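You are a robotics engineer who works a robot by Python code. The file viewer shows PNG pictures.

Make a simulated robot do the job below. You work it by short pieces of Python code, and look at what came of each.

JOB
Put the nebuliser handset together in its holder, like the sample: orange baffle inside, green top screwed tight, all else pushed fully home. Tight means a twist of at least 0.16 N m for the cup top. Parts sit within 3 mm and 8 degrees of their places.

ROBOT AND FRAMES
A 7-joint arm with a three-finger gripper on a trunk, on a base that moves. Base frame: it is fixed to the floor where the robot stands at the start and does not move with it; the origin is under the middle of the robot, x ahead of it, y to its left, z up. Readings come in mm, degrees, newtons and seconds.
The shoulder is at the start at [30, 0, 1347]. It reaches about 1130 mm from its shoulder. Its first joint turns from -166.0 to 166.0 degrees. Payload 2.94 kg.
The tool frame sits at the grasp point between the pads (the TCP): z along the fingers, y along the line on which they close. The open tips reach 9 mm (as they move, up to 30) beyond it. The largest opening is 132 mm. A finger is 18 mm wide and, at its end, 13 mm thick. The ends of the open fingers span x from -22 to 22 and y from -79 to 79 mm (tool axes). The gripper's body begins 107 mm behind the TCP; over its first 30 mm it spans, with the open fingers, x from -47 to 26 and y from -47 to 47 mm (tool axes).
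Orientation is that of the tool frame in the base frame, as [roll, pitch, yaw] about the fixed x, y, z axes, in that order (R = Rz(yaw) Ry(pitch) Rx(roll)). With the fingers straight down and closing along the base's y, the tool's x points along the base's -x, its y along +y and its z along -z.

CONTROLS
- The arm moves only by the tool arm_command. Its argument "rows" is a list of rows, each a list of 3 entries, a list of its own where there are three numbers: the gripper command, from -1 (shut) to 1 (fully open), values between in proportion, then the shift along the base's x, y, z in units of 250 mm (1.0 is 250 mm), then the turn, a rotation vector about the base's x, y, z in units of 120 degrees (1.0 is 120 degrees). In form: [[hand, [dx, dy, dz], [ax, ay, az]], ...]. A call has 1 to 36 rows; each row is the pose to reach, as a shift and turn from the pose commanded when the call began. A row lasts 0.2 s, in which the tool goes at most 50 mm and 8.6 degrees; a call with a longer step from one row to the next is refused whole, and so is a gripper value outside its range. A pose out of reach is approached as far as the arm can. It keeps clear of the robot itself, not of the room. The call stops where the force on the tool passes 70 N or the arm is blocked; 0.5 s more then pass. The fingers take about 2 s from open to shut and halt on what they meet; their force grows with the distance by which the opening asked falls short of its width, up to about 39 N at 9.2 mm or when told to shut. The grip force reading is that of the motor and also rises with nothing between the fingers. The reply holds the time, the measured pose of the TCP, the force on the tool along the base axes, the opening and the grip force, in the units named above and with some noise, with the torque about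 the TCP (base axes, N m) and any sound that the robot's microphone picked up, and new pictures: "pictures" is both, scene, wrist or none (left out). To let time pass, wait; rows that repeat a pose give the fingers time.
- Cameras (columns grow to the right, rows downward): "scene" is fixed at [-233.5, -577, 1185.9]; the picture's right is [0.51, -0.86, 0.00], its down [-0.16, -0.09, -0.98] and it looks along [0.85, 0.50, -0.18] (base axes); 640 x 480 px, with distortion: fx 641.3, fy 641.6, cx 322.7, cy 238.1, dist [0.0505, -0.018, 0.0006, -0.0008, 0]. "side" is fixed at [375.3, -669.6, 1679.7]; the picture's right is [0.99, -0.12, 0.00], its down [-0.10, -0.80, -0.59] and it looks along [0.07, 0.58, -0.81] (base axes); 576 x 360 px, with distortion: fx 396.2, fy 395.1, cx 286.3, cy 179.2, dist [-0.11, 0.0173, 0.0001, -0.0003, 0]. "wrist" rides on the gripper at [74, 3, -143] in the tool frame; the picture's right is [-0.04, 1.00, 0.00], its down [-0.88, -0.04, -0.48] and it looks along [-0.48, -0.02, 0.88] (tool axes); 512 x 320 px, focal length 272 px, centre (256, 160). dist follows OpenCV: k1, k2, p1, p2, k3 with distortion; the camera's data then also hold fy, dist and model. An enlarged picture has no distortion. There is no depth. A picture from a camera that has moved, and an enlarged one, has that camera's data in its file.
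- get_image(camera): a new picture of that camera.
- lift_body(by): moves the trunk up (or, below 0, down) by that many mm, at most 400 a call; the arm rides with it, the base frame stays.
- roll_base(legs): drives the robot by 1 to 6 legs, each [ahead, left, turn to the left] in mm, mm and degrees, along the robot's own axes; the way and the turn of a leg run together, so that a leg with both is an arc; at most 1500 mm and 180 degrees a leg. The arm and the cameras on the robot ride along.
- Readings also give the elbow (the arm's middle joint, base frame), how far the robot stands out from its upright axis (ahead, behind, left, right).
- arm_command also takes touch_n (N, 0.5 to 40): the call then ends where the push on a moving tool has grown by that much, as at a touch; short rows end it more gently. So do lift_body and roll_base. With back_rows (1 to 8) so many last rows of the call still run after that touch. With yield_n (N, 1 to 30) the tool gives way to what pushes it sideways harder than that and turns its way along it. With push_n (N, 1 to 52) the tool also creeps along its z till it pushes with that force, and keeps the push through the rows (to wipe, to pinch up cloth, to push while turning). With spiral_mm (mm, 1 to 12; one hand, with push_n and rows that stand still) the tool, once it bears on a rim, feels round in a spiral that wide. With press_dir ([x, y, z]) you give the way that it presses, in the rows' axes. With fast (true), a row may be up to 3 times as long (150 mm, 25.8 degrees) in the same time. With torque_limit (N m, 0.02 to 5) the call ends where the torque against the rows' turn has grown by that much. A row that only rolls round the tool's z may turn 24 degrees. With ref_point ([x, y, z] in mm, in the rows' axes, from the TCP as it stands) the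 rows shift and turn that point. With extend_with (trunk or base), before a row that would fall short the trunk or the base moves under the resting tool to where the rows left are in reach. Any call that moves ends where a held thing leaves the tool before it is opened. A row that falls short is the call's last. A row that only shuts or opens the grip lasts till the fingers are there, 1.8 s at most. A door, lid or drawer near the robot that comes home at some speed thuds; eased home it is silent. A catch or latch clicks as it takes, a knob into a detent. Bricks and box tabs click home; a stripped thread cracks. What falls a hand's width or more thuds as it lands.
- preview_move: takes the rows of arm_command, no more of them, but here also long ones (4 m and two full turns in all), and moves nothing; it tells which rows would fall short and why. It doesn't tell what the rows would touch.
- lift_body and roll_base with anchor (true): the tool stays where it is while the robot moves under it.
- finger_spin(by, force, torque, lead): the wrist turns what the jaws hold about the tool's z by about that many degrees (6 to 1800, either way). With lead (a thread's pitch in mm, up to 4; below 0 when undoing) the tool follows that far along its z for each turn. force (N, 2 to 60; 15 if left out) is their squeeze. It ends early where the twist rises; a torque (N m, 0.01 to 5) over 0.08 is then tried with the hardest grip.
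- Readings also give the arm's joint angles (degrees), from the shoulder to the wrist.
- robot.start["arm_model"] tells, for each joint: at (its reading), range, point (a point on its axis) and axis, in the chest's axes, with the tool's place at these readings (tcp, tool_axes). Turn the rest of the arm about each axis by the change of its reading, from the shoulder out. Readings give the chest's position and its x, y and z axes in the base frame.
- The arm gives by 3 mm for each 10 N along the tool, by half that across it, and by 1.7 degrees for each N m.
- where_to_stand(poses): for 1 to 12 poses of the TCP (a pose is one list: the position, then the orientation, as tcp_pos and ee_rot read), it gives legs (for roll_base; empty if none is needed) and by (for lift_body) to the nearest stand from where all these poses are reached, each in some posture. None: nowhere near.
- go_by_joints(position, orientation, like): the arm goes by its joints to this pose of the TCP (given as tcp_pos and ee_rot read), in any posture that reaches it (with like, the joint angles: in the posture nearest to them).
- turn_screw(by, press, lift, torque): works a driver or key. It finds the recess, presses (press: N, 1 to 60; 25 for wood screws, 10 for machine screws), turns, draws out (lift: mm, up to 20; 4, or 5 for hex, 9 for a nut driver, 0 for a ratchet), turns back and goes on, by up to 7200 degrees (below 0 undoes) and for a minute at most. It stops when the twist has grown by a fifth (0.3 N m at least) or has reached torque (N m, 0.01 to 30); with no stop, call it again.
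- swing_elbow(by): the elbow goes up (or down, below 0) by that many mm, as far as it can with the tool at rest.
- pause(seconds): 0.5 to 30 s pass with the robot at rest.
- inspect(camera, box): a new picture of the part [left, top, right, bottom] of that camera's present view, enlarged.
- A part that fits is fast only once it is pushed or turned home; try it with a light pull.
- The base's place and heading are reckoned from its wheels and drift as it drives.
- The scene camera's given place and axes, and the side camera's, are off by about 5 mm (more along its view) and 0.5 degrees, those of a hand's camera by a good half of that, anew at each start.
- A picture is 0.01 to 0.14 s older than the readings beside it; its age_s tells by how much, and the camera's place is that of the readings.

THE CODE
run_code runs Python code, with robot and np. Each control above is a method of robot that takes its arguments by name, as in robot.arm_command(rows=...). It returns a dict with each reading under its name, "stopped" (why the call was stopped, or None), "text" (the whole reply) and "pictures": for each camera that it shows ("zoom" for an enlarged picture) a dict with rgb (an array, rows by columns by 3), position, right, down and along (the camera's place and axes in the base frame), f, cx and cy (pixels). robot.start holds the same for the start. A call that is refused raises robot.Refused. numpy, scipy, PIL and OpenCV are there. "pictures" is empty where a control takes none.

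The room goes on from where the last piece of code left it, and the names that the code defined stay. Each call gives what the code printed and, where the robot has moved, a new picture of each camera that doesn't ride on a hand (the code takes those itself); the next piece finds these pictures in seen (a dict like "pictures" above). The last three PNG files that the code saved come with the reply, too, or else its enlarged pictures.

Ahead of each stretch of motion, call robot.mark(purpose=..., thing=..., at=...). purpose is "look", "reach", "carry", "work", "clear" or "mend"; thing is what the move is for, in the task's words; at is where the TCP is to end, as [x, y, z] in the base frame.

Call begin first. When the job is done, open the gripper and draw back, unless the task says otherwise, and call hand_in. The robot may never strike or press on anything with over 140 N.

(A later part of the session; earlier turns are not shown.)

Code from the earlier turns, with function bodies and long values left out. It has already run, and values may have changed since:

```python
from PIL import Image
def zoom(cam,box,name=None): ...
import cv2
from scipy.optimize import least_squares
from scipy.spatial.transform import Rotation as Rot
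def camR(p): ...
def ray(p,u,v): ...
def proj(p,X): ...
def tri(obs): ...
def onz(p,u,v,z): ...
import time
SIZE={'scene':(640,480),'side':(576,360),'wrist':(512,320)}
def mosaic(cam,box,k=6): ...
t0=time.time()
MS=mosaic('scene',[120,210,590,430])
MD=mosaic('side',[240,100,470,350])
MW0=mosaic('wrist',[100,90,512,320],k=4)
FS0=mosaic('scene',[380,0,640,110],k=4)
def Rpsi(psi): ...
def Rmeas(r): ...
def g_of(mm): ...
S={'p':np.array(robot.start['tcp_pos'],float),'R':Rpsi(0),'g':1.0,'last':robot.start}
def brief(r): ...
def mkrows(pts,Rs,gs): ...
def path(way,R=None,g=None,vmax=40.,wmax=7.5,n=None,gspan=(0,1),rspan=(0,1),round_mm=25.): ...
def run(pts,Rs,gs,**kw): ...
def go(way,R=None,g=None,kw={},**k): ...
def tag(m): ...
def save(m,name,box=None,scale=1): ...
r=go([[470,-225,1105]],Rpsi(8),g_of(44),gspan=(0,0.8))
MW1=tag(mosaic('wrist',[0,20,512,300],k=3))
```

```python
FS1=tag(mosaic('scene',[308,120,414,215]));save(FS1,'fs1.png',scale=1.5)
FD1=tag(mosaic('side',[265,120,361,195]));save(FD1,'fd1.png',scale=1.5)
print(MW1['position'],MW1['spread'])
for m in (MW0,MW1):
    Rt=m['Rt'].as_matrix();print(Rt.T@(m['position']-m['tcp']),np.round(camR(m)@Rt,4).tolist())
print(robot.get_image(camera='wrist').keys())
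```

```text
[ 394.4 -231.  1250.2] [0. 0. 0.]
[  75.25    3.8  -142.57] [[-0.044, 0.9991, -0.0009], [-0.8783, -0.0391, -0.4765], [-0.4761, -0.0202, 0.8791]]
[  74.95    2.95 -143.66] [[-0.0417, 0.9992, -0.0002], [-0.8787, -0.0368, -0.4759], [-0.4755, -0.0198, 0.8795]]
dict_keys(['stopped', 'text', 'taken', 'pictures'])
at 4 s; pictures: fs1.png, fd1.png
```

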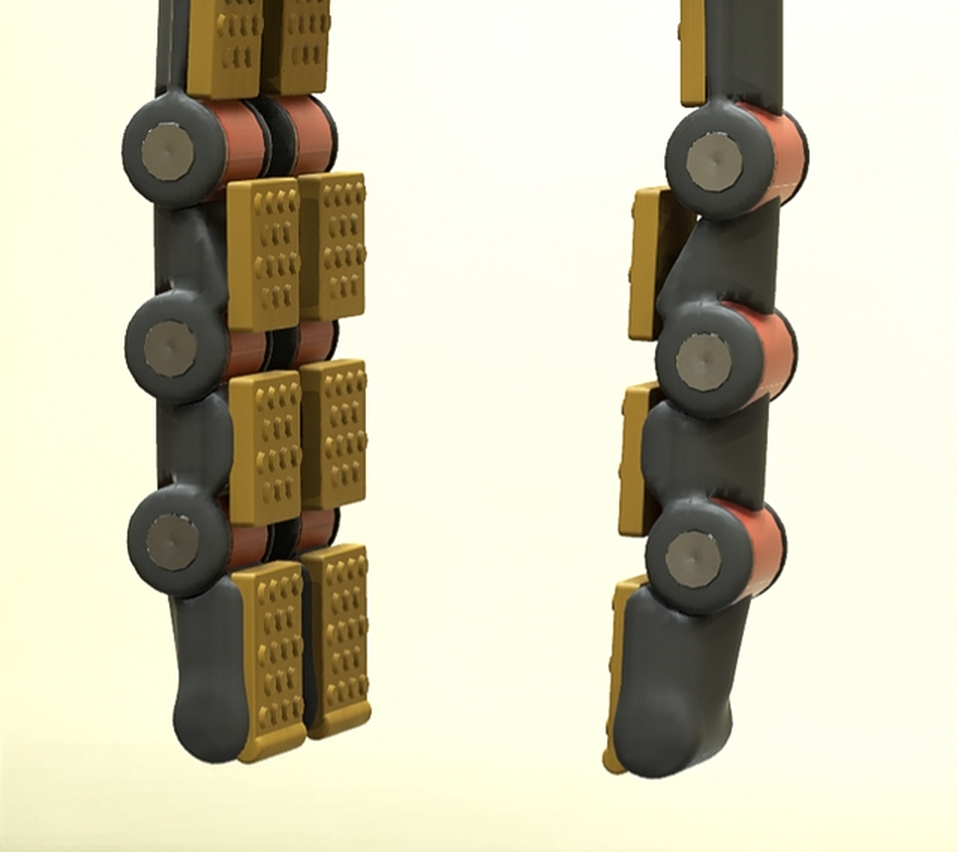

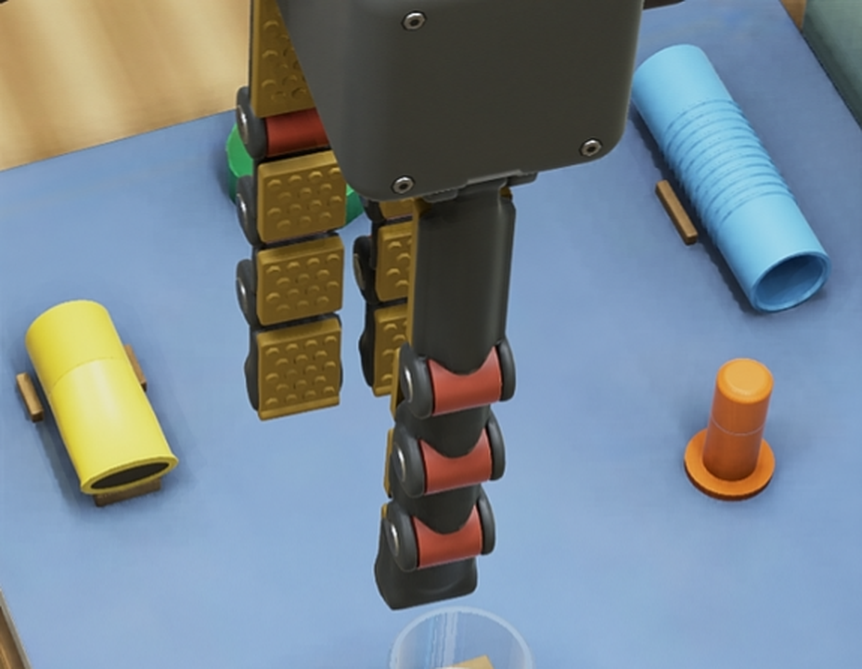

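```python
MS['cam']='scene';MD['cam']='side'
OBS=[]  # (name, image, u, v)
def add(name,*lst):
    for m,u,v in lst: OBS.append((name,m,float(u),float(v)))
L=lambda u,v:(MS,u,v+400); Rr=lambda u,v:(MS,u+1600,v+100)
add('matFL',L(69,474),(MD,62,265))
add('matBL',L(662,111),(MD,648,110),(MW1,1321,539))
add('matFR',Rr(1098,1133),(MD,517,1423),(MW0,558,283),(MW1,192,119))
add('matBR',Rr(1028,607),(MD,1291,1126),(MW0,692,687),(MW1,412,628))
add('labFL',Rr(340,717),(MD,756,870),(MW0,909,473))
add('labBL',Rr(354,676),(MD,824,848),(MW0,915,512))
add('labFR',Rr(824,772),(MD,890,1126),(MW0,721,511),(MW1,418,431))
add('labBR',Rr(825,727),(MD,962,1100),(MW0,731,549),(MW1,434,477))
add('hFL',L(1142,400),(MD,378,580),(MW1,924,199))
add('hFR',L(1375,428),(MD,425,683),(MW1,804,213))
add('hBR',L(1422,365),(MD,521,656),(MW1,813,302))
add('hFRb',L(1373,505),(MD,424,706),(MW1,803,205))
add('cap',Rr(663,954),(MD,486,1173),(MW0,715,294),(MW1,361,146))
add('Ttop',Rr(686,621),(MD,718,1050),(MW0,761,475),(MW1,394,358))
add('green',L(488,130),(MD,352,178),(MW1,1380,296))
add('scap',Rr(628,91),(MD,1070,761),(MW0,883,778))
add('baffle',L(1134,115),(MD,638,373))
add('rim',L(1286,203),(MD,455,560))
f1=lambda u,v:(FS1,(u+.5)/1.5-.5,(v+.5)/1.5-.5); d1=lambda u,v:(FD1,(u+.5)/1.5-.5,(v+.5)/1.5-.5)
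add('t:J1@43',f1(168,152),(MW1,1032,409),d1(243,123))
add('t:J2@43',f1(171,349),(MW1,980,334),d1(241,211))
add('t:J3@43',f1(173,542),(MW1,943,280),d1(241,292))
add('t:K1@43',f1(713,161),(MW1,498,511),d1(406,381))
add('t:K2@43',f1(703,361),(MW1,548,421),d1(399,465))
add('t:K3@43',f1(693,559),(MW1,583,357),d1(393,540))
add('t:J2@132',(FS0,88,92),(MW0,1403,229))
add('t:J3@132',(FS0,87,230),(MW0,1259,137))
def sheet(items,name,half=20,mag=4,cols=8,pred=None):
    from PIL import ImageDraw
    w=2*half*mag;rows=int(np.ceil(len(items)/cols));im=Image.new('RGB',(cols*(w+4),rows*(w+4)),'white');d=ImageDraw.Draw(im)
    for i,(nm,m,u,v) in enumerate(items):
        M=np.array([[mag,0,w/2-mag*u],[0,mag,w/2-mag*v]],float)
        a=cv2.warpAffine(m['rgb'],M,(w,w),flags=cv2.INTER_CUBIC)
        x0,y0=(i%cols)*(w+4),(i//cols)*(w+4);im.paste(Image.fromarray(a),(x0,y0))
        cx,cy=x0+w/2,y0+w/2
        for s in(-1,1):
            d.line([cx+s*4,cy,cx+s*14,cy],fill='red');d.line([cx,cy+s*4,cx,cy+s*14],fill='red')
        d.point([cx,cy],fill='red');d.text((x0+2,y0+2),f'{i} {nm} {m["cam"]}',fill='red')
    im.save(name)
sheet(OBS[:40],'sh1.png');sheet(OBS[40:],'sh2.png')
```

```text
at 4 s; pictures: sh1.png, sh2.png
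```

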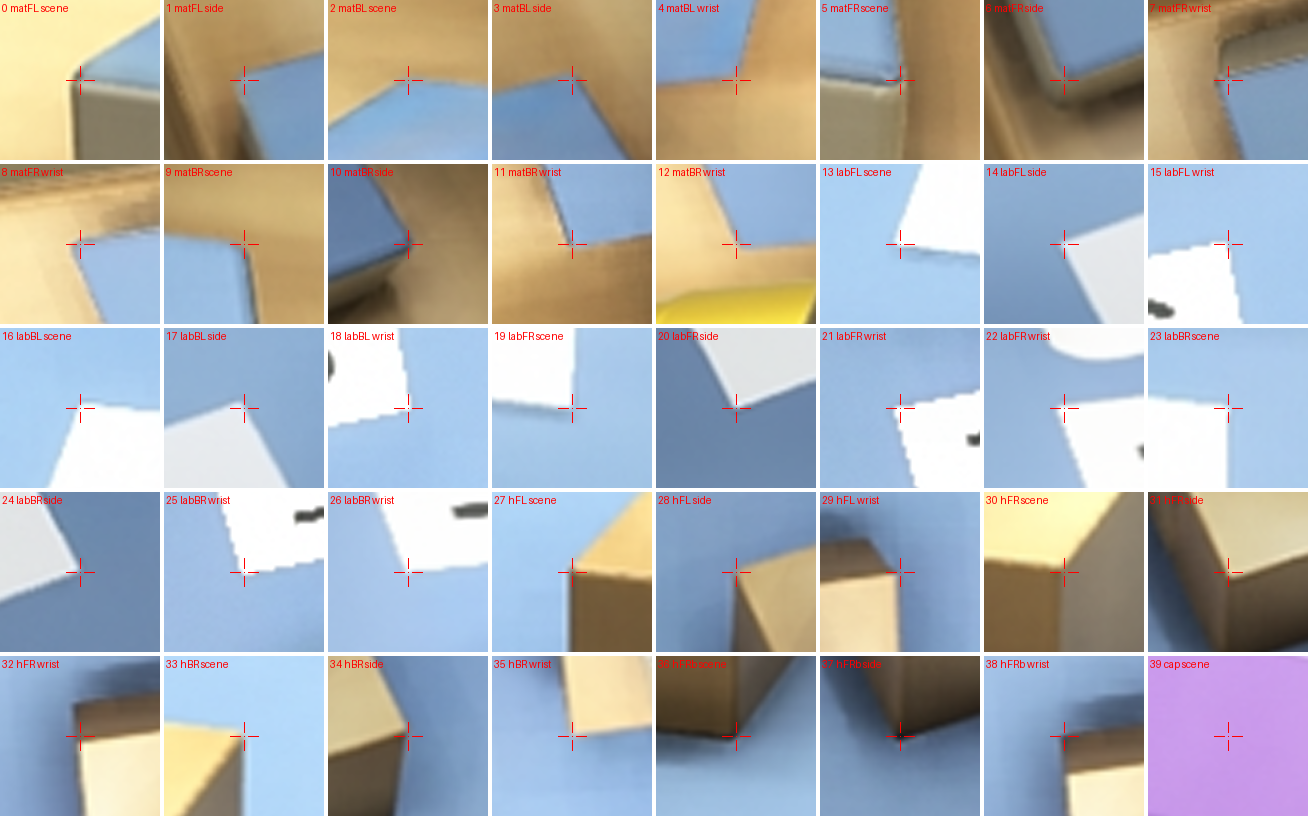

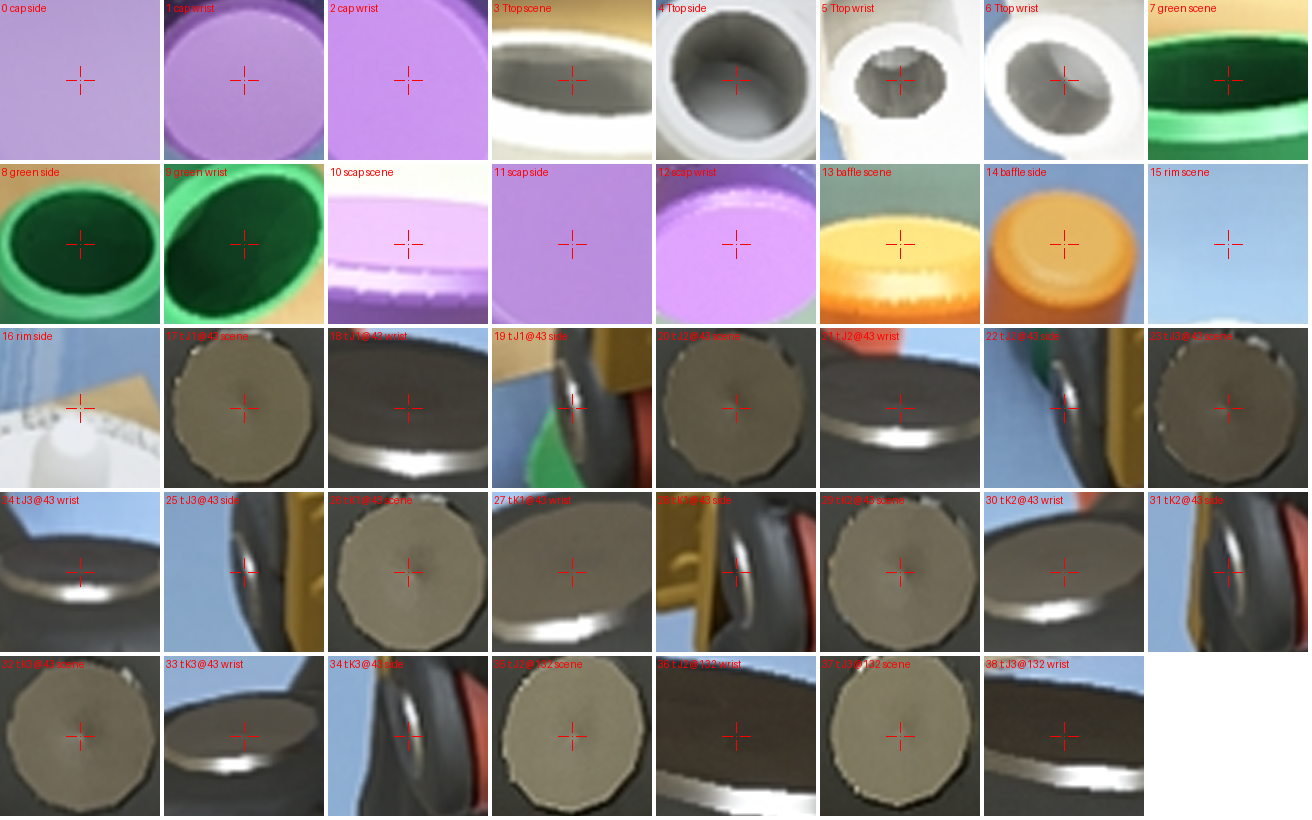

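```python
Np=np.array([74.4,3.2,-143.]); NR=Rot.from_matrix(np.array([[-0.043,0.9991,-0.0005],[-0.8785,-0.038,-0.4762],[-0.4758,-0.02,0.8793]]).T)  # cam->tool
CAL={}
def stopkey(m): return tuple(np.round(m['tcp'],2))
def rv(x): return Rot.from_rotvec(np.radians(x))
def BA(verbose=True,extra=None):
    names=sorted({o[0] for o in OBS}); stops={}
    for nm,m,u,v in OBS:
        if m['cam']=='wrist' or nm.startswith('t:'):
            s=stops.setdefault(stopkey(m),{'tcp':m['tcp'],'Rt':m['Rt']})
            if m['cam']=='wrist': s['w']=m
    sk=list(stops); X0=[]
    for nm in names:
        if nm in CAL.get('P',{}): X0.append(CAL['P'][nm]);continue
        A=np.eye(3)*1e-9;b=np.zeros(3)
        for n2,m,u,v in OBS:
            if n2!=nm: continue
            o,d=ray(m,u,v)
            if nm.startswith('t:'): o=m['Rt'].inv().apply(o-m['tcp']);d=m['Rt'].inv().apply(d)
            M=np.eye(3)-np.outer(d,d);A+=M;b+=M@o
        X0.append(np.linalg.solve(A,b))
    nc=7*3+6; x0=np.r_[np.zeros(nc),np.zeros(6*len(sk)),np.ravel(X0),864.]
    def unpack(x):
        c={'scene':x[0:7],'side':x[7:14],'wrist':x[14:21],'N':x[21:27]}
        T={k:(stops[k]['tcp']+x[nc+6*i:nc+6*i+3],rv(x[nc+6*i+3:nc+6*i+6])*stops[k]['Rt']) for i,k in enumerate(sk)}
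        P=dict(zip(names,x[nc+6*len(sk):-1].reshape(-1,3)));return c,T,P,x[-1]
    def res(x,show=False):
        c,T,P,zm=unpack(x);out=[];cache={}
        for nm,m,u,v in OBS:
            if id(m) not in cache: cache[id(m)]=corr(m,c,T)
            q=cache[id(m)];X=P[nm]
            if nm.startswith('t:'): t,R=T[stopkey(m)];X=t+R.apply(X)
            e=proj(q,X)[0]-[u,v];dist=np.linalg.norm(X-q['position'])
            sg=np.hypot(1.0,0.12*m['f']/dist)
            out+=list(e/sg)
            if show and np.abs(e/sg).max()>1.5: print('  ',nm,m['cam'],e,e*dist/m['f'])
        for cam,sp,sr in(('scene',6,.5),('side',6,.5),('wrist',3,.3)):
            out+=list(c[cam][:3]/sp)+list(c[cam][3:6]/sr)+[c[cam][6]/0.3]
        out+=list(c['N'][:3]/0.4)+list(c['N'][3:]/0.1)
        for i,k in enumerate(sk):
            out+=list(x[nc+6*i:nc+6*i+3]/0.4)+list(x[nc+6*i+3:nc+6*i+6]/0.07)
            if 'w' in stops[k]:
                t,R=T[k];m=stops[k]['w']
                out+=list((t+R.apply(Np+c['N'][:3])-m['position'])/0.4)
                out+=list(np.degrees((R*rv(c['N'][3:])*NR*Rot.from_matrix(camR(m))).as_rotvec())/0.07)
        for nm in names:
            if nm[:3] in('mat','lab') or nm=='hFRb': out.append((P[nm][2]-zm-(0.3 if nm[:3]=='lab' else 0))/0.3)
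            if nm.startswith('t:J') and nm.replace('J','K') in P:
                a,b=P[nm],P[nm.replace('J','K')];out+=[(a[1]+b[1])/0.4,(a[2]-b[2])/0.4]
        if extra: out+=extra(P,zm)
        return np.array(out)
    s=least_squares(res,x0,loss='soft_l1',f_scale=2.,x_scale=1.0)
    c,T,P,zm=unpack(s.x);CAL.update(c=c,T=T,P=P,zm=zm)
    cov=np.linalg.inv(s.jac.T@s.jac);sd=np.sqrt(np.diag(cov))
    if verbose:
        print('rms',np.sqrt(np.mean(s.fun**2)),'zmat',zm,sd[-1]);res(s.x,True)
        for i,k in enumerate(('scene','side','wrist')): print(k,c[k],sd[7*i:7*i+7])
        print('N',c['N'])
        for i,nm in enumerate(names): print(nm,P[nm],sd[nc+6*len(sk)+3*i:][:3])
def toolpose(m,c=None,T=None):
    c=CAL['c'] if c is None else c;T=CAL['T'] if T is None else T
    k=stopkey(m)
    if k in T: return T[k]
    if m['cam']!='wrist': return m['tcp'],m['Rt']
    R2=Rot.from_matrix(camR(m).T)*(rv(c['N'][3:])*NR).inv()
    R=Rot.concatenate([R2,m['Rt']]).mean()
    return 0.5*(m['tcp']+m['position']-R.apply(Np+c['N'][:3])),R
def corr(m,c=None,T=None):
    c=CAL['c'] if c is None else c;T=CAL['T'] if T is None else T
    e=c[m['cam']];q=dict(m);q['f']=m['f']*(1+e[6]/100)
    if m['cam']=='wrist':
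        t,R=toolpose(m,c,T);q['position']=t+R.apply(Np+e[:3]);A=(R*rv(e[3:6])*NR).as_matrix().T
    else:
        q['position']=m['position']+e[:3];A=(rv(e[3:6])*Rot.from_matrix(camR(m).T)).as_matrix().T
    q['right'],q['down'],q['along']=A;return q
BA()
```

```text
rms 0.5471899557208455 zmat 860.3642568103518 2.9239410284122567
   hFR side [-0.22  2.1 ] [-0.09  0.86]
   cap wrist [1.55 1.06] [0.78 0.53]
   scap wrist [-1.01  2.22] [-0.56  1.22]
   t:J3@43 side [0.75 1.95] [0.24 0.62]
   t:K2@43 side [ 0.14 -1.86] [ 0.04 -0.55]
scene [ 0.12  0.92  1.34 -0.63  0.36 -0.41  0.09] [3.11 1.7  2.67 0.05 0.08 0.11 0.24]
side [ 0.71  0.25 -1.55  0.16  0.46 -0.01 -0.18] [2.9  1.95 3.12 0.08 0.13 0.12 0.28]
wrist [ 0.62  0.25 -0.05 -0.03  0.09 -0.24 -0.18] [2.44 0.26 2.5  0.08 0.11 0.13 0.17]
N [ 0.35  0.09 -0.06 -0.    0.01  0.  ]
Ttop [ 558.39 -383.08  914.41] [2.94 0.73 2.84]
baffle [598.19 -72.67 902.64] [2.95 1.19 2.9 ]
cap [ 474.73 -403.11  875.46] [2.85 0.7  2.88]
green [490.23  53.66 906.61] [2.69 1.43 2.89]
hBR [ 526.06 -194.4   879.25] [2.81 0.79 2.9 ]
hFL [ 473.05 -150.56  879.27] [2.71 0.82 2.9 ]
hFR [ 484.57 -203.64  879.4 ] [2.74 0.73 2.89]
hFRb [ 485.31 -203.09  860.71] [2.76 0.75 2.92]
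labBL [ 632.33 -286.04  860.61] [3.09 0.86 2.93]
labBR [ 656.23 -393.12  860.74] [3.18 0.9  2.93]
labFL [ 603.41 -292.5   860.7 ] [3.03 0.81 2.93]
labFR [ 627.17 -399.44  860.65] [3.12 0.86 2.93]
matBL [651.39 125.3  860.41] [3.1  1.86 2.95]
matBR [ 772.55 -417.7   860.38] [3.48 1.11 2.95]
matFL [351.52  59.19 860.2 ] [2.55 1.52 2.93]
matFR [ 472.69 -484.41  860.11] [2.92 0.86 2.91]
rim [ 499.9  -172.34  921.79] [2.75 0.81 2.84]
scap [ 677.45 -332.07 1003.27] [3.1  0.87 2.77]
t:J1@43 [ 25.03  35.89 -50.36] [2.52 0.23 2.57]
t:J2@132 [ 24.82  79.86 -44.88] [2.47 0.46 2.53]
t:J2@43 [ 24.94  35.25 -24.37] [2.52 0.23 2.59]
t:J3@132 [ 24.65  79.09 -18.57] [2.47 0.4  2.54]
t:J3@43 [25.06 34.55  1.47] [2.53 0.23 2.61]
t:K1@43 [ 12.14 -35.87 -50.44] [2.57 0.22 2.56]
t:K2@43 [ 12.13 -35.25 -24.32] [2.57 0.22 2.58]
t:K3@43 [ 12.13 -34.58   1.7 ] [2.58 0.22 2.6 ]
at 4 s; pictures: none, as the robot has not moved
```

```python
from PIL import ImageDraw
def view(m,box,name,scale=3,curves=(),grid=20):
    l,t,r,b=[int(x) for x in box]
    M=np.array([[scale,0,-scale*l],[0,scale,-scale*t]],float)
    a=cv2.warpAffine(m['rgb'],M,(int((r-l)*scale),int((b-t)*scale)),flags=cv2.INTER_CUBIC)
    im=Image.fromarray(a);d=ImageDraw.Draw(im);q=corr(m)
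    for c in curves:
        col='red'
        if isinstance(c,tuple): c,col=c
        uv=(proj(q,c)-[l,t])*scale
        if len(uv)==1:
            x,y=uv[0];d.line([x-5,y,x+5,y],fill=col);d.line([x,y-5,x,y+5],fill=col)
        else:
            for x,y in uv: d.ellipse([x-.8,y-.8,x+.8,y+.8],fill=col)
    if grid:
        for x in range((l//grid+1)*grid,r,grid): d.line([(x-l)*scale,0,(x-l)*scale,6],fill='red');d.text(((x-l)*scale+2,6),str(x),fill='red')
        for y in range((t//grid+1)*grid,b,grid): d.line([0,(y-t)*scale,6,(y-t)*scale],fill='red');d.text((8,(y-t)*scale-5),str(y),fill='red')
    if name: im.save(name)
    return im
def circ(c,r,ax=(0,0,1),n=48):
    ax=np.array(ax,float);ax/=np.linalg.norm(ax);a=np.cross(ax,[0,0,1.] if abs(ax[2])<.9 else [1.,0,0]);a/=np.linalg.norm(a);b=np.cross(ax,a)
    t=np.linspace(0,2*np.pi,n,endpoint=False);return np.array(c,float)+r*(np.outer(np.cos(t),a)+np.outer(np.sin(t),b))
def seg(a,b,n=20): return np.linspace(np.array(a,float),np.array(b,float),n)
def T2W(m,X): t,R=toolpose(m);return t+R.apply(X)
def hcat(ims,name):
    W=sum(i.width+4 for i in ims);H=max(i.height for i in ims);o=Image.new('RGB',(W,H),'white');x=0
    for i in ims:o.paste(i,(x,0));x+=i.width+4
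    o.save(name)
P=CAL['P'];cur=[]
for k in('K1','K2','K3'):
    p=P[f't:{k}@43'];cur+=[T2W(FD1,[p]),T2W(FD1,[[0,p[1],p[2]]]),T2W(FD1,[[-p[0],p[1],p[2]]])]
cur+=[(T2W(FD1,seg([22,22,30],[4,22,30])),'yellow'),(T2W(FD1,seg([-22,22,30],[-4,22,30])),'yellow'),(T2W(FD1,seg([9,-22,30],[-9,-22,30])),'yellow')]
a=view(FD1,[150,180,360,420],None,4,cur)
b=view(FS1,[90,340,270,530],None,4,[(T2W(FS1,seg([22,22,30],[4,22,30])),'red'),(T2W(FS1,seg([-22,22,30],[-4,22,30])),'red')])
hcat([a,b],'a.png')
view(FS0,[50,190,250,410],'b.png',4,[(T2W(FS0,seg([22,66,9],[4,66,9])),'red'),(T2W(FS0,seg([-22,66,9],[-4,66,9])),'red'),(T2W(FS0,seg([22,66,9],[22,79,9])),'red')])
view(MW1,[560,220,1000,480],'c.png',3,[(T2W(MW1,seg([22,22,30],[4,22,30])),'red'),(T2W(MW1,seg([-22,22,30],[-4,22,30])),'red'),(T2W(MW1,seg([9,-22,30],[-9,-22,30])),'red')])
```

```text
at 4 s; pictures: a.png, b.png, c.png
```

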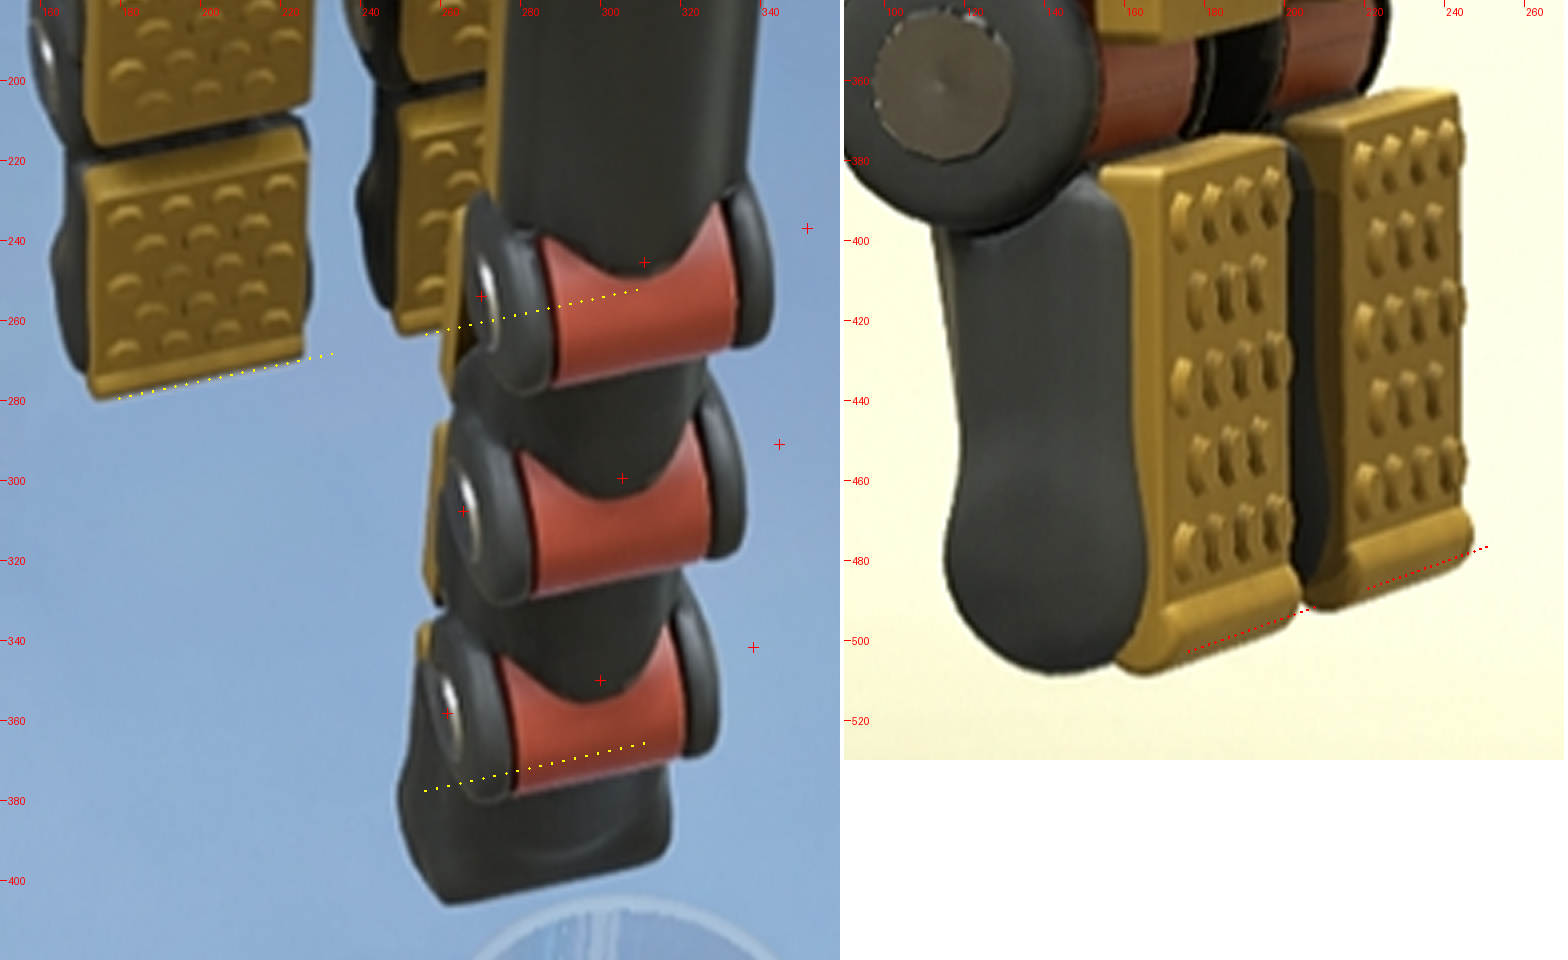

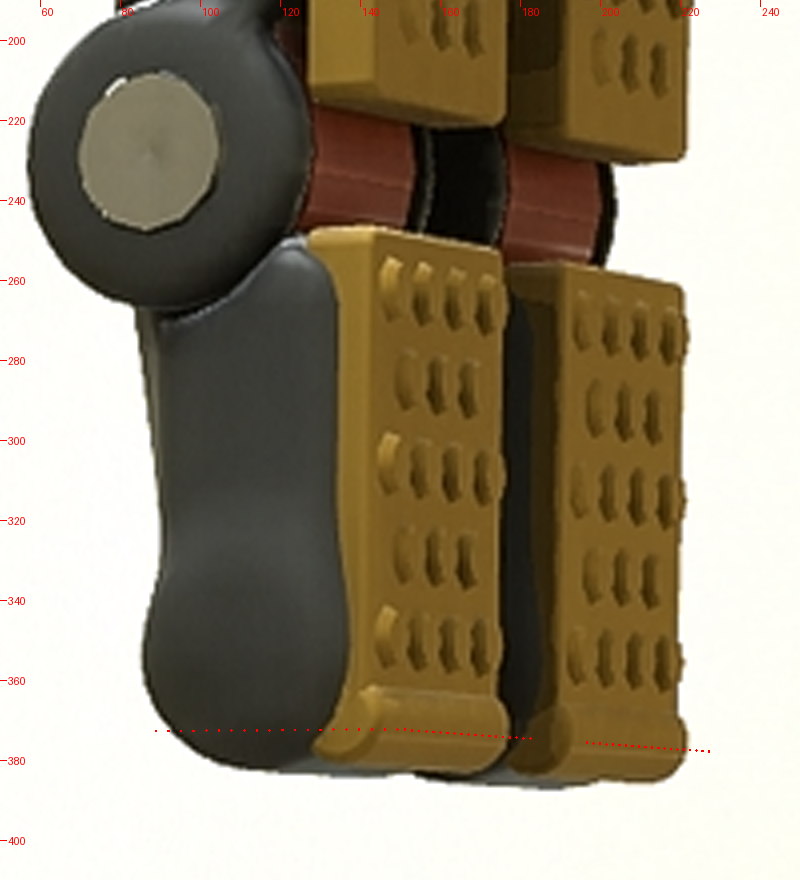

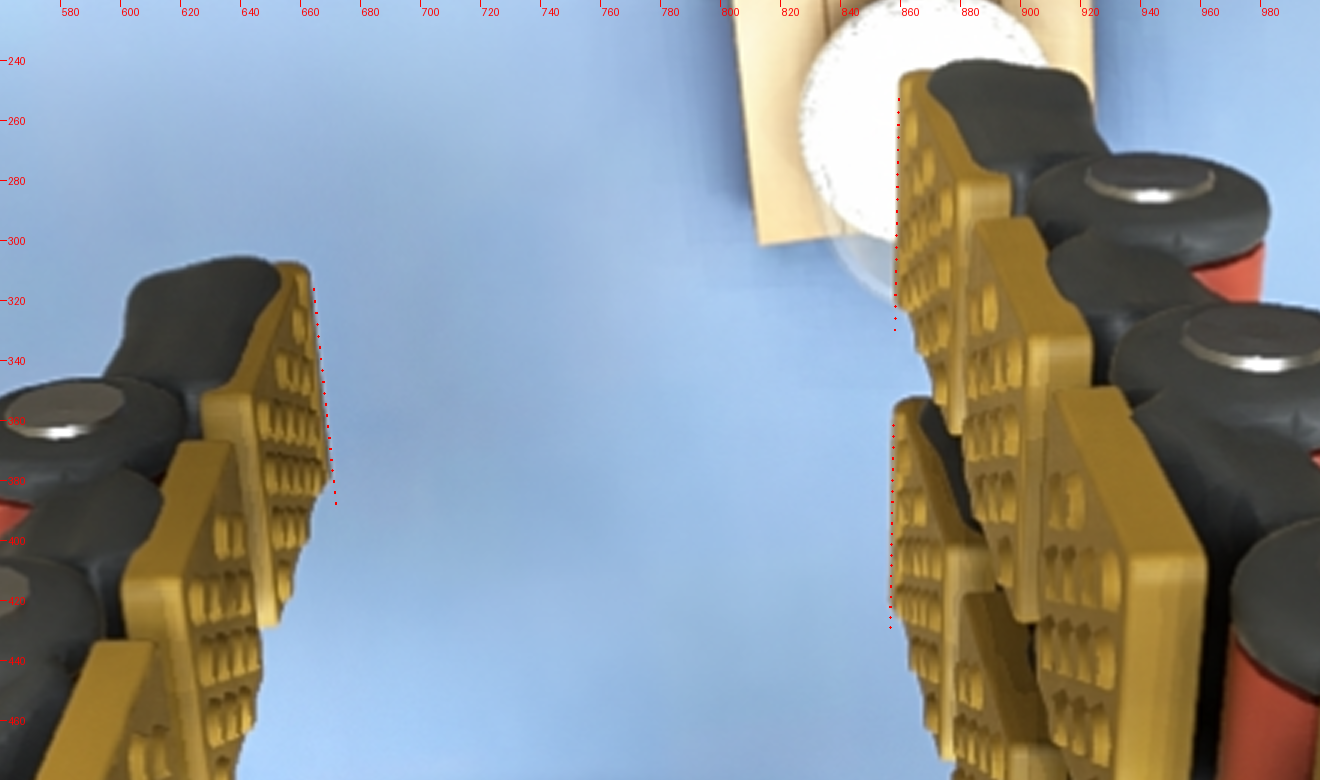

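```python
def extra(P,zm):
    o=[]
    for k in P:
        if k.startswith('t:K'): o.append((P[k][0]-10.0)/0.6)
        if k.startswith('t:J'): o.append((P[k][0]-23.0)/0.6)
    o+=[(P['t:J3@132'][2]+20.2)/0.6,(P['t:J3@43'][2]-0.2)/0.6]
    return o
BA(extra=extra)
P=CAL['P'];ZM=CAL['zm']
d=(P['matBL']-P['matFL'])+(P['matBR']-P['matFR']);print('u yaw',np.degrees(np.arctan2(d[1],d[0])))
d=(P['matFL']-P['matFR'])+(P['matBL']-P['matBR']);print('v yaw-90',np.degrees(np.arctan2(d[1],d[0]))-90)
qS=corr(MS);qD=corr(MD)
def rz(q,u,v,xy):
    # radius and height of a silhouette pixel about a vertical axis at xy
    o,d=ray(q,u,v);h=d[:2]/np.linalg.norm(d[:2]);w=np.array(xy[:2])-o[:2]
    t=(w@h)/np.linalg.norm(d[:2]);return round(float(h[0]*w[1]-h[1]*w[0]),2),round(float(o[2]+t*d[2]-ZM),2)
for nm,c,pts in [('baffle',P['baffle'],[(1104,125),(1165,125),(1104,181),(1165,181),(1085,260),(1183,260),(1085,269),(1183,269)]),
  ('cup',P['rim'],[(1200,203),(1372,203),(1199,327),(1370,327),(1267,240),(1303,240),(1285,223),(1285,327)]),
  ('green',P['green'],[(445,136),(531,136),(447,197),(532,197),(399,252),(583,252),(400,302),(583,302)])]:
    print(nm,[rz(qS,u,v+400,c) for u,v in pts])
for nm,c,pts in [('cap',P['cap'],[(594,965),(733,972),(591,1018),(730,1025)]),('T',P['Ttop'],[(644,624),(729,626),(642,670),(726,672),(608,858),(737,862),(610,790),(740,795)]),
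   ('sample',P['scap'],[(572,97),(683,99),(570,143),(681,146),(561,262),(674,266),(558,325),(671,329),(513,388),(709,394),(511,440),(706,446),(521,537),(683,543),(549,520),(657,523),(551,152),(548,256),(692,162),(687,268)])]:
    print(nm,[rz(qS,u+1600,v+100,c) for u,v in pts])
```

```text
rms 0.5409045594169859 zmat 861.3577638002538 1.0327830509465377
   hFR side [-0.23  2.09] [-0.1   0.86]
   scap wrist [-1.02  2.28] [-0.56  1.25]
   t:J3@43 side [0.75 1.94] [0.24 0.62]
   t:K2@43 side [ 0.16 -1.87] [ 0.05 -0.55]
scene [ 1.43  0.21  2.79 -0.63  0.36 -0.37  0.12] [2.33 1.43 1.05 0.05 0.07 0.1  0.24]
side [ 2.79  0.06  0.2   0.16  0.44  0.03 -0.21] [1.5  1.88 2.29 0.08 0.13 0.11 0.28]
wrist [-1.28  0.22 -1.5  -0.03  0.07 -0.28 -0.17] [0.39 0.26 0.67 0.08 0.11 0.12 0.17]
N [ 0.34  0.09 -0.06 -0.    0.   -0.  ]
Ttop [ 560.69 -382.89  915.49] [0.86 0.68 0.93]
baffle [600.36 -72.06 903.68] [1.11 0.95 1.04]
cap [ 476.97 -403.    876.47] [0.86 0.65 1.  ]
green [492.16  54.33 907.66] [0.95 1.15 1.01]
hBR [ 528.21 -194.01  880.27] [0.85 0.64 1.02]
hFL [ 475.1  -150.15  880.29] [0.79 0.66 1.01]
hFR [ 486.68 -203.28  880.42] [0.79 0.6  1.01]
hFRb [ 487.42 -202.73  861.7 ] [0.81 0.62 1.04]
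labBL [ 634.68 -285.67  861.6 ] [1.1  0.75 1.06]
labBR [ 658.68 -392.87  861.73] [1.14 0.83 1.06]
labFL [ 605.73 -292.16  861.7 ] [1.03 0.71 1.05]
labFR [ 629.6  -399.21  861.64] [1.08 0.8  1.05]
matBL [653.51 126.22 861.4 ] [1.45 1.52 1.08]
matBR [ 775.18 -417.38  861.37] [1.44 1.03 1.08]
matFL [353.28  59.78 861.19] [0.98 1.3  1.04]
matFR [ 474.99 -484.4   861.1 ] [0.94 0.8  1.02]
rim [ 501.99 -171.94  922.86] [0.83 0.66 0.93]
scap [ 679.84 -331.73 1004.44] [1.01 0.78 0.85]
t:J1@43 [ 23.05  35.93 -51.7 ] [0.29 0.22 0.52]
t:J2@132 [ 22.98  79.8  -46.41] [0.33 0.4  0.55]
t:J2@43 [ 22.96  35.29 -25.68] [0.28 0.22 0.53]
t:J3@132 [ 22.81  79.05 -20.1 ] [0.31 0.36 0.49]
t:J3@43 [23.07 34.58  0.19] [0.29 0.21 0.49]
t:K1@43 [ 10.09 -35.91 -51.79] [0.3  0.21 0.52]
t:K2@43 [ 10.08 -35.28 -25.64] [0.3  0.21 0.53]
t:K3@43 [ 10.07 -34.62   0.41] [0.31 0.21 0.53]
u yaw 12.531830876267792
v yaw-90 12.611224239883086
baffle [(-7.97, 39.71), (8.0, 39.72), (-7.96, 24.44), (8.06, 24.44), (-12.95, 2.78), (12.9, 2.78), (-12.95, 0.29), (12.91, 0.29)]
cup [(-19.52, 61.42), (19.4, 61.94), (-19.58, 31.95), (19.37, 32.5), (-4.27, 52.73), (3.89, 52.84), (-0.23, 56.81), (0.02, 32.07)]
green [(-10.65, 45.22), (10.8, 44.14), (-10.66, 29.11), (10.6, 27.97), (-23.07, 15.34), (23.07, 12.73), (-23.27, 2.04), (22.74, -0.69)]
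cap [(-12.82, 11.37), (13.12, 13.38), (-12.79, 0.31), (13.23, 2.44)]
T [(-8.61, 52.64), (8.77, 54.03), (-8.45, 42.33), (8.77, 43.76), (-13.13, -0.95), (13.59, 1.47), (-13.57, 14.59), (13.29, 16.64)]
sample [(-12.85, 140.99), (13.02, 142.04), (-12.72, 129.61), (13.23, 130.5), (-13.28, 99.85), (13.32, 100.75), (-13.16, 83.97), (13.52, 84.99), (-23.06, 67.29), (23.34, 69.51), (-22.87, 53.99), (23.42, 56.37), (-19.21, 29.25), (19.46, 31.25), (-12.71, 34.17), (13.04, 35.72), (-17.07, 127.12), (-16.43, 101.16), (16.0, 126.75), (16.37, 100.49)]
at 4 s; pictures: none, as the robot has not moved
```

```python
YAW=12.57;U=np.array([np.cos(np.radians(YAW)),np.sin(np.radians(YAW)),0]);V=np.array([-U[1],U[0],0]);Z=np.array([0,0,1.])
qW1=corr(MW1);qW0=corr(MW0)
Lq=lambda u,v:(qS,u,v+400);Rq=lambda u,v:(qS,u+1600,v+100)
def t3(nm,*o):
    X,e=tri(o);print(nm,X,'h',round(X[2]-ZM,1),e);return X
Tn=t3('T near end',Rq(669,792),(qD,613,1108),(qW1,387,266),(qW0,742,393))
Be=t3('blue -v end',Lq=None) if False else t3('blue -v end',Lq(1016,161),(qD,668,309),(qW1,1108,499))
Yt=t3('yellow tip',Lq(701,419),(qD,240,435),(qW1,1139,102))
def rev(c,prof,ax=Z): return [circ(np.array(c)+np.array(ax)*h,r,ax) for r,h in prof]
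def base(p): return np.array([p[0],p[1],ZM])
PB=[(13,0),(13,2.7),(8,2.7),(8,24.4),(8,40),(6,42.3)]
PC=[(19.5,61.5),(19.5,32.2),(4.1,32.2),(4.1,52)]
PG=[(23,0),(23,14),(10.7,28.5),(10.7,45),(8,46.3)]
PP=[(13,0),(13,13.3),(11.3,15)]
cur=rev(base(P['baffle']),PB)+rev(base(P['rim']),PC)+rev(base(P['green']),PG)+rev(base(P['cap']),PP)
view(MS,[380,470,1450,920],'a.png',1.5,cur,grid=50)
view(MD,[150,140,720,720],'b.png',2.5,cur,grid=50)
hcat([view(MW1,[320,100,480,430],None,4,cur),view(MW1,[1080,30,1420,540],None,2.6,cur)],'c.png')
```

```text
T near end [ 525.33 -390.73  891.55] h 30.2 [0.9, 1.0, 0.5, 1.2]
blue -v end [630.26 -15.35 874.55] h 13.2 [0.2, 0.5, 0.3]
yellow tip [426.05 -63.23 874.86] h 13.5 [0.2, 0.4, 0.3]
at 4 s; pictures: a.png, b.png, c.png
```

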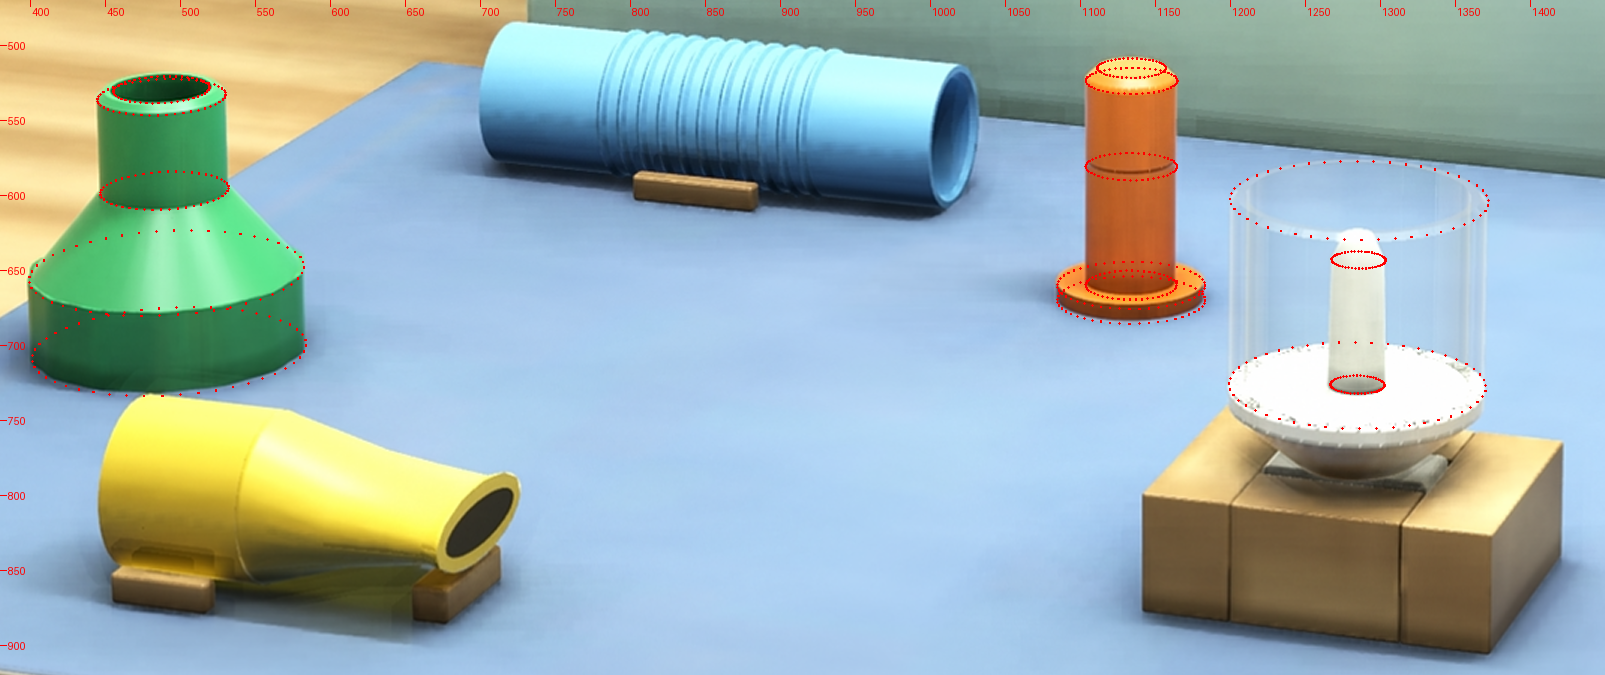

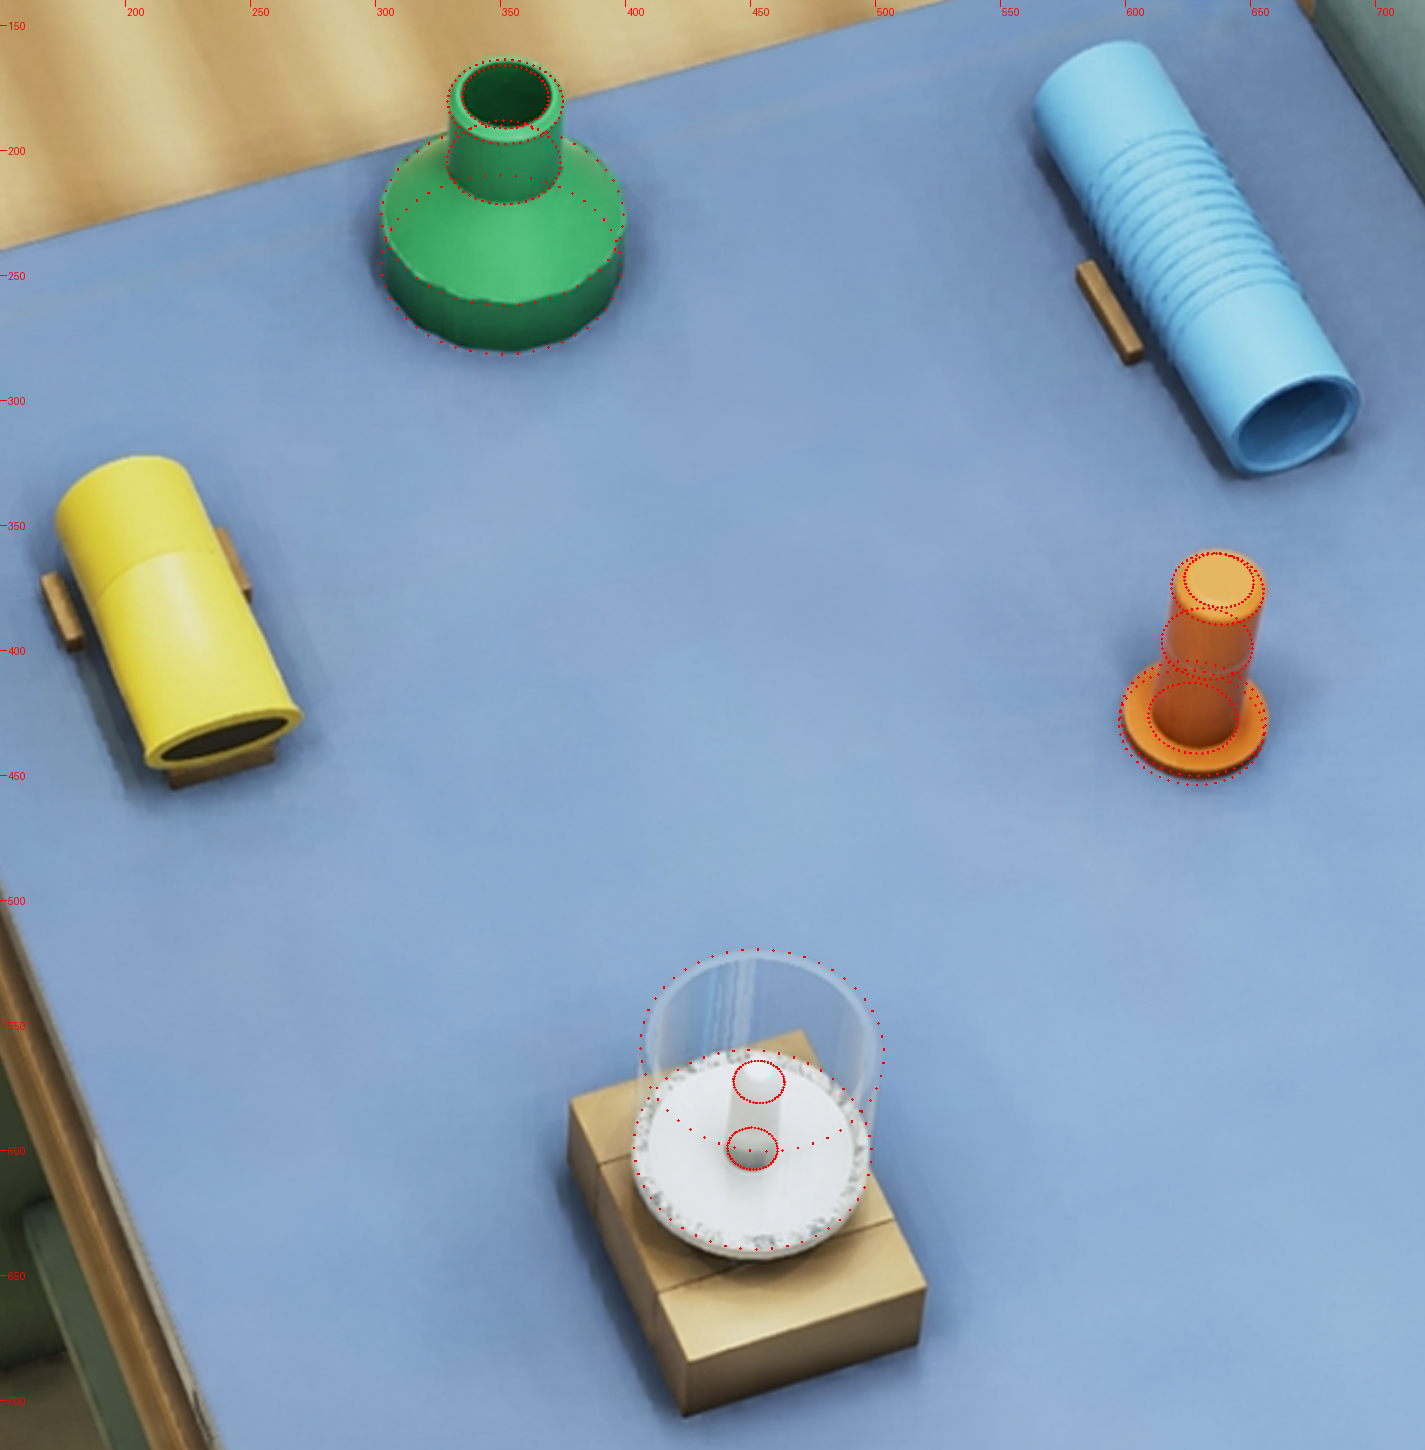

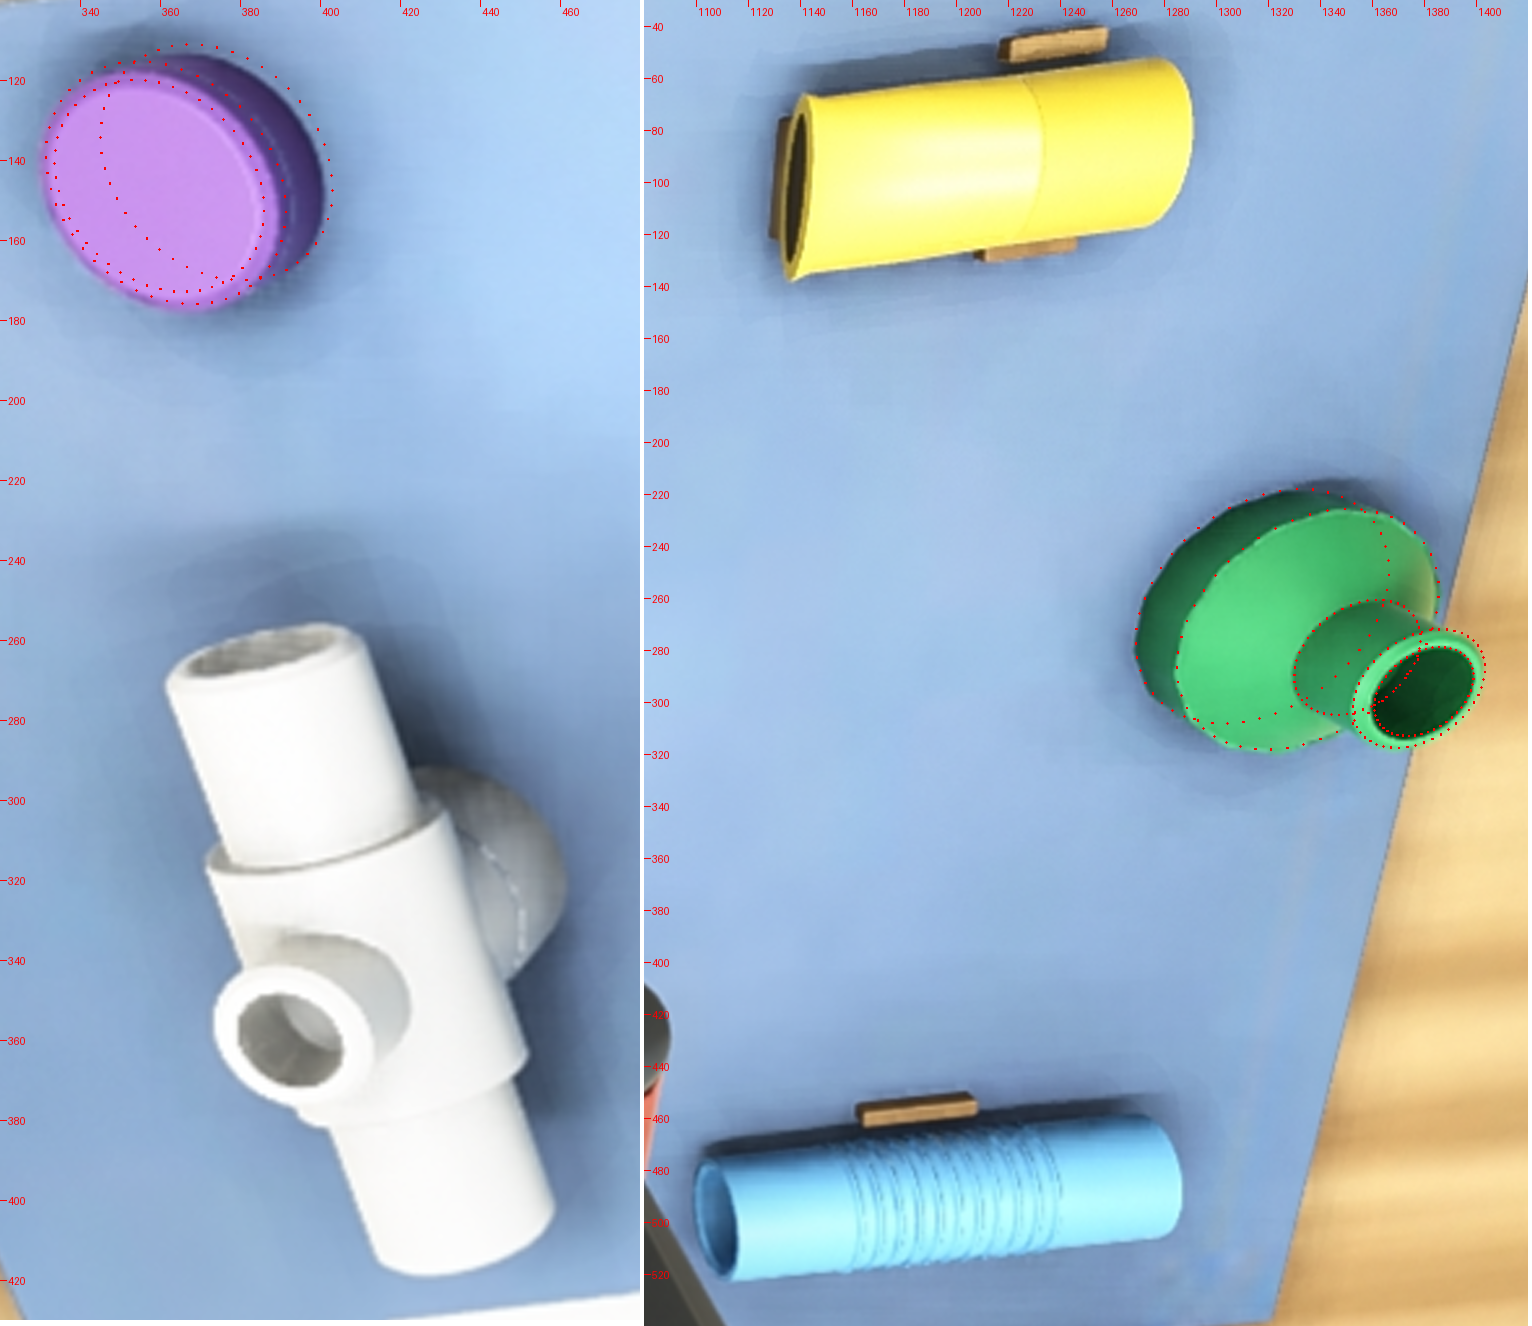

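```python
def tipz(o): return 30.0-(59.5-np.sqrt(59.5**2-((o-43.)/2)**2))
robot.mark(purpose='reach',thing='orange baffle',at=[600.4,-72.1,921.7])
r=go([[600.4,-72.1,1000],[600.4,-72.1,948]],Rpsi(YAW),g_of(43.4),round_mm=50,rspan=(0,0.8))
MW2=tag(mosaic('wrist',[110,30,440,230],k=4))
FS2=tag(mosaic('scene',[255,225,362,330]))
cur=rev(base(P['baffle']),PB)+rev(base(P['rim']),PC)
print(toolpose(MW2)[0],toolpose(MW2)[1].as_euler('xyz',degrees=True))
view(MW2,[0,0,MW2['rgb'].shape[1],MW2['rgb'].shape[0]],'a.png',1,cur,grid=100)
view(FS2,[0,0,FS2['rgb'].shape[1],FS2['rgb'].shape[0]],'b.png',1.5,cur+[T2W(FS2,[P[k]]) for k in P if k.endswith('@43')],grid=50)
```

```text
{'time': 6.9, 'tcp_pos': [599.1, -70.2, 949.8], 'ee_rot': [-179.9, -0.1, -167.4], 'wrist_force': [1.1, -1.2, -0.6], 'wrist_torque': [0.02, 0.0, 0.0], 'opening': 43.4, 'grasp_force': 0.2, 'stopped': None}
[599.11 -70.59 950.74] [-179.96   -0.12 -167.48]
at 7 s; pictures: scene, side, a.png, b.png
```

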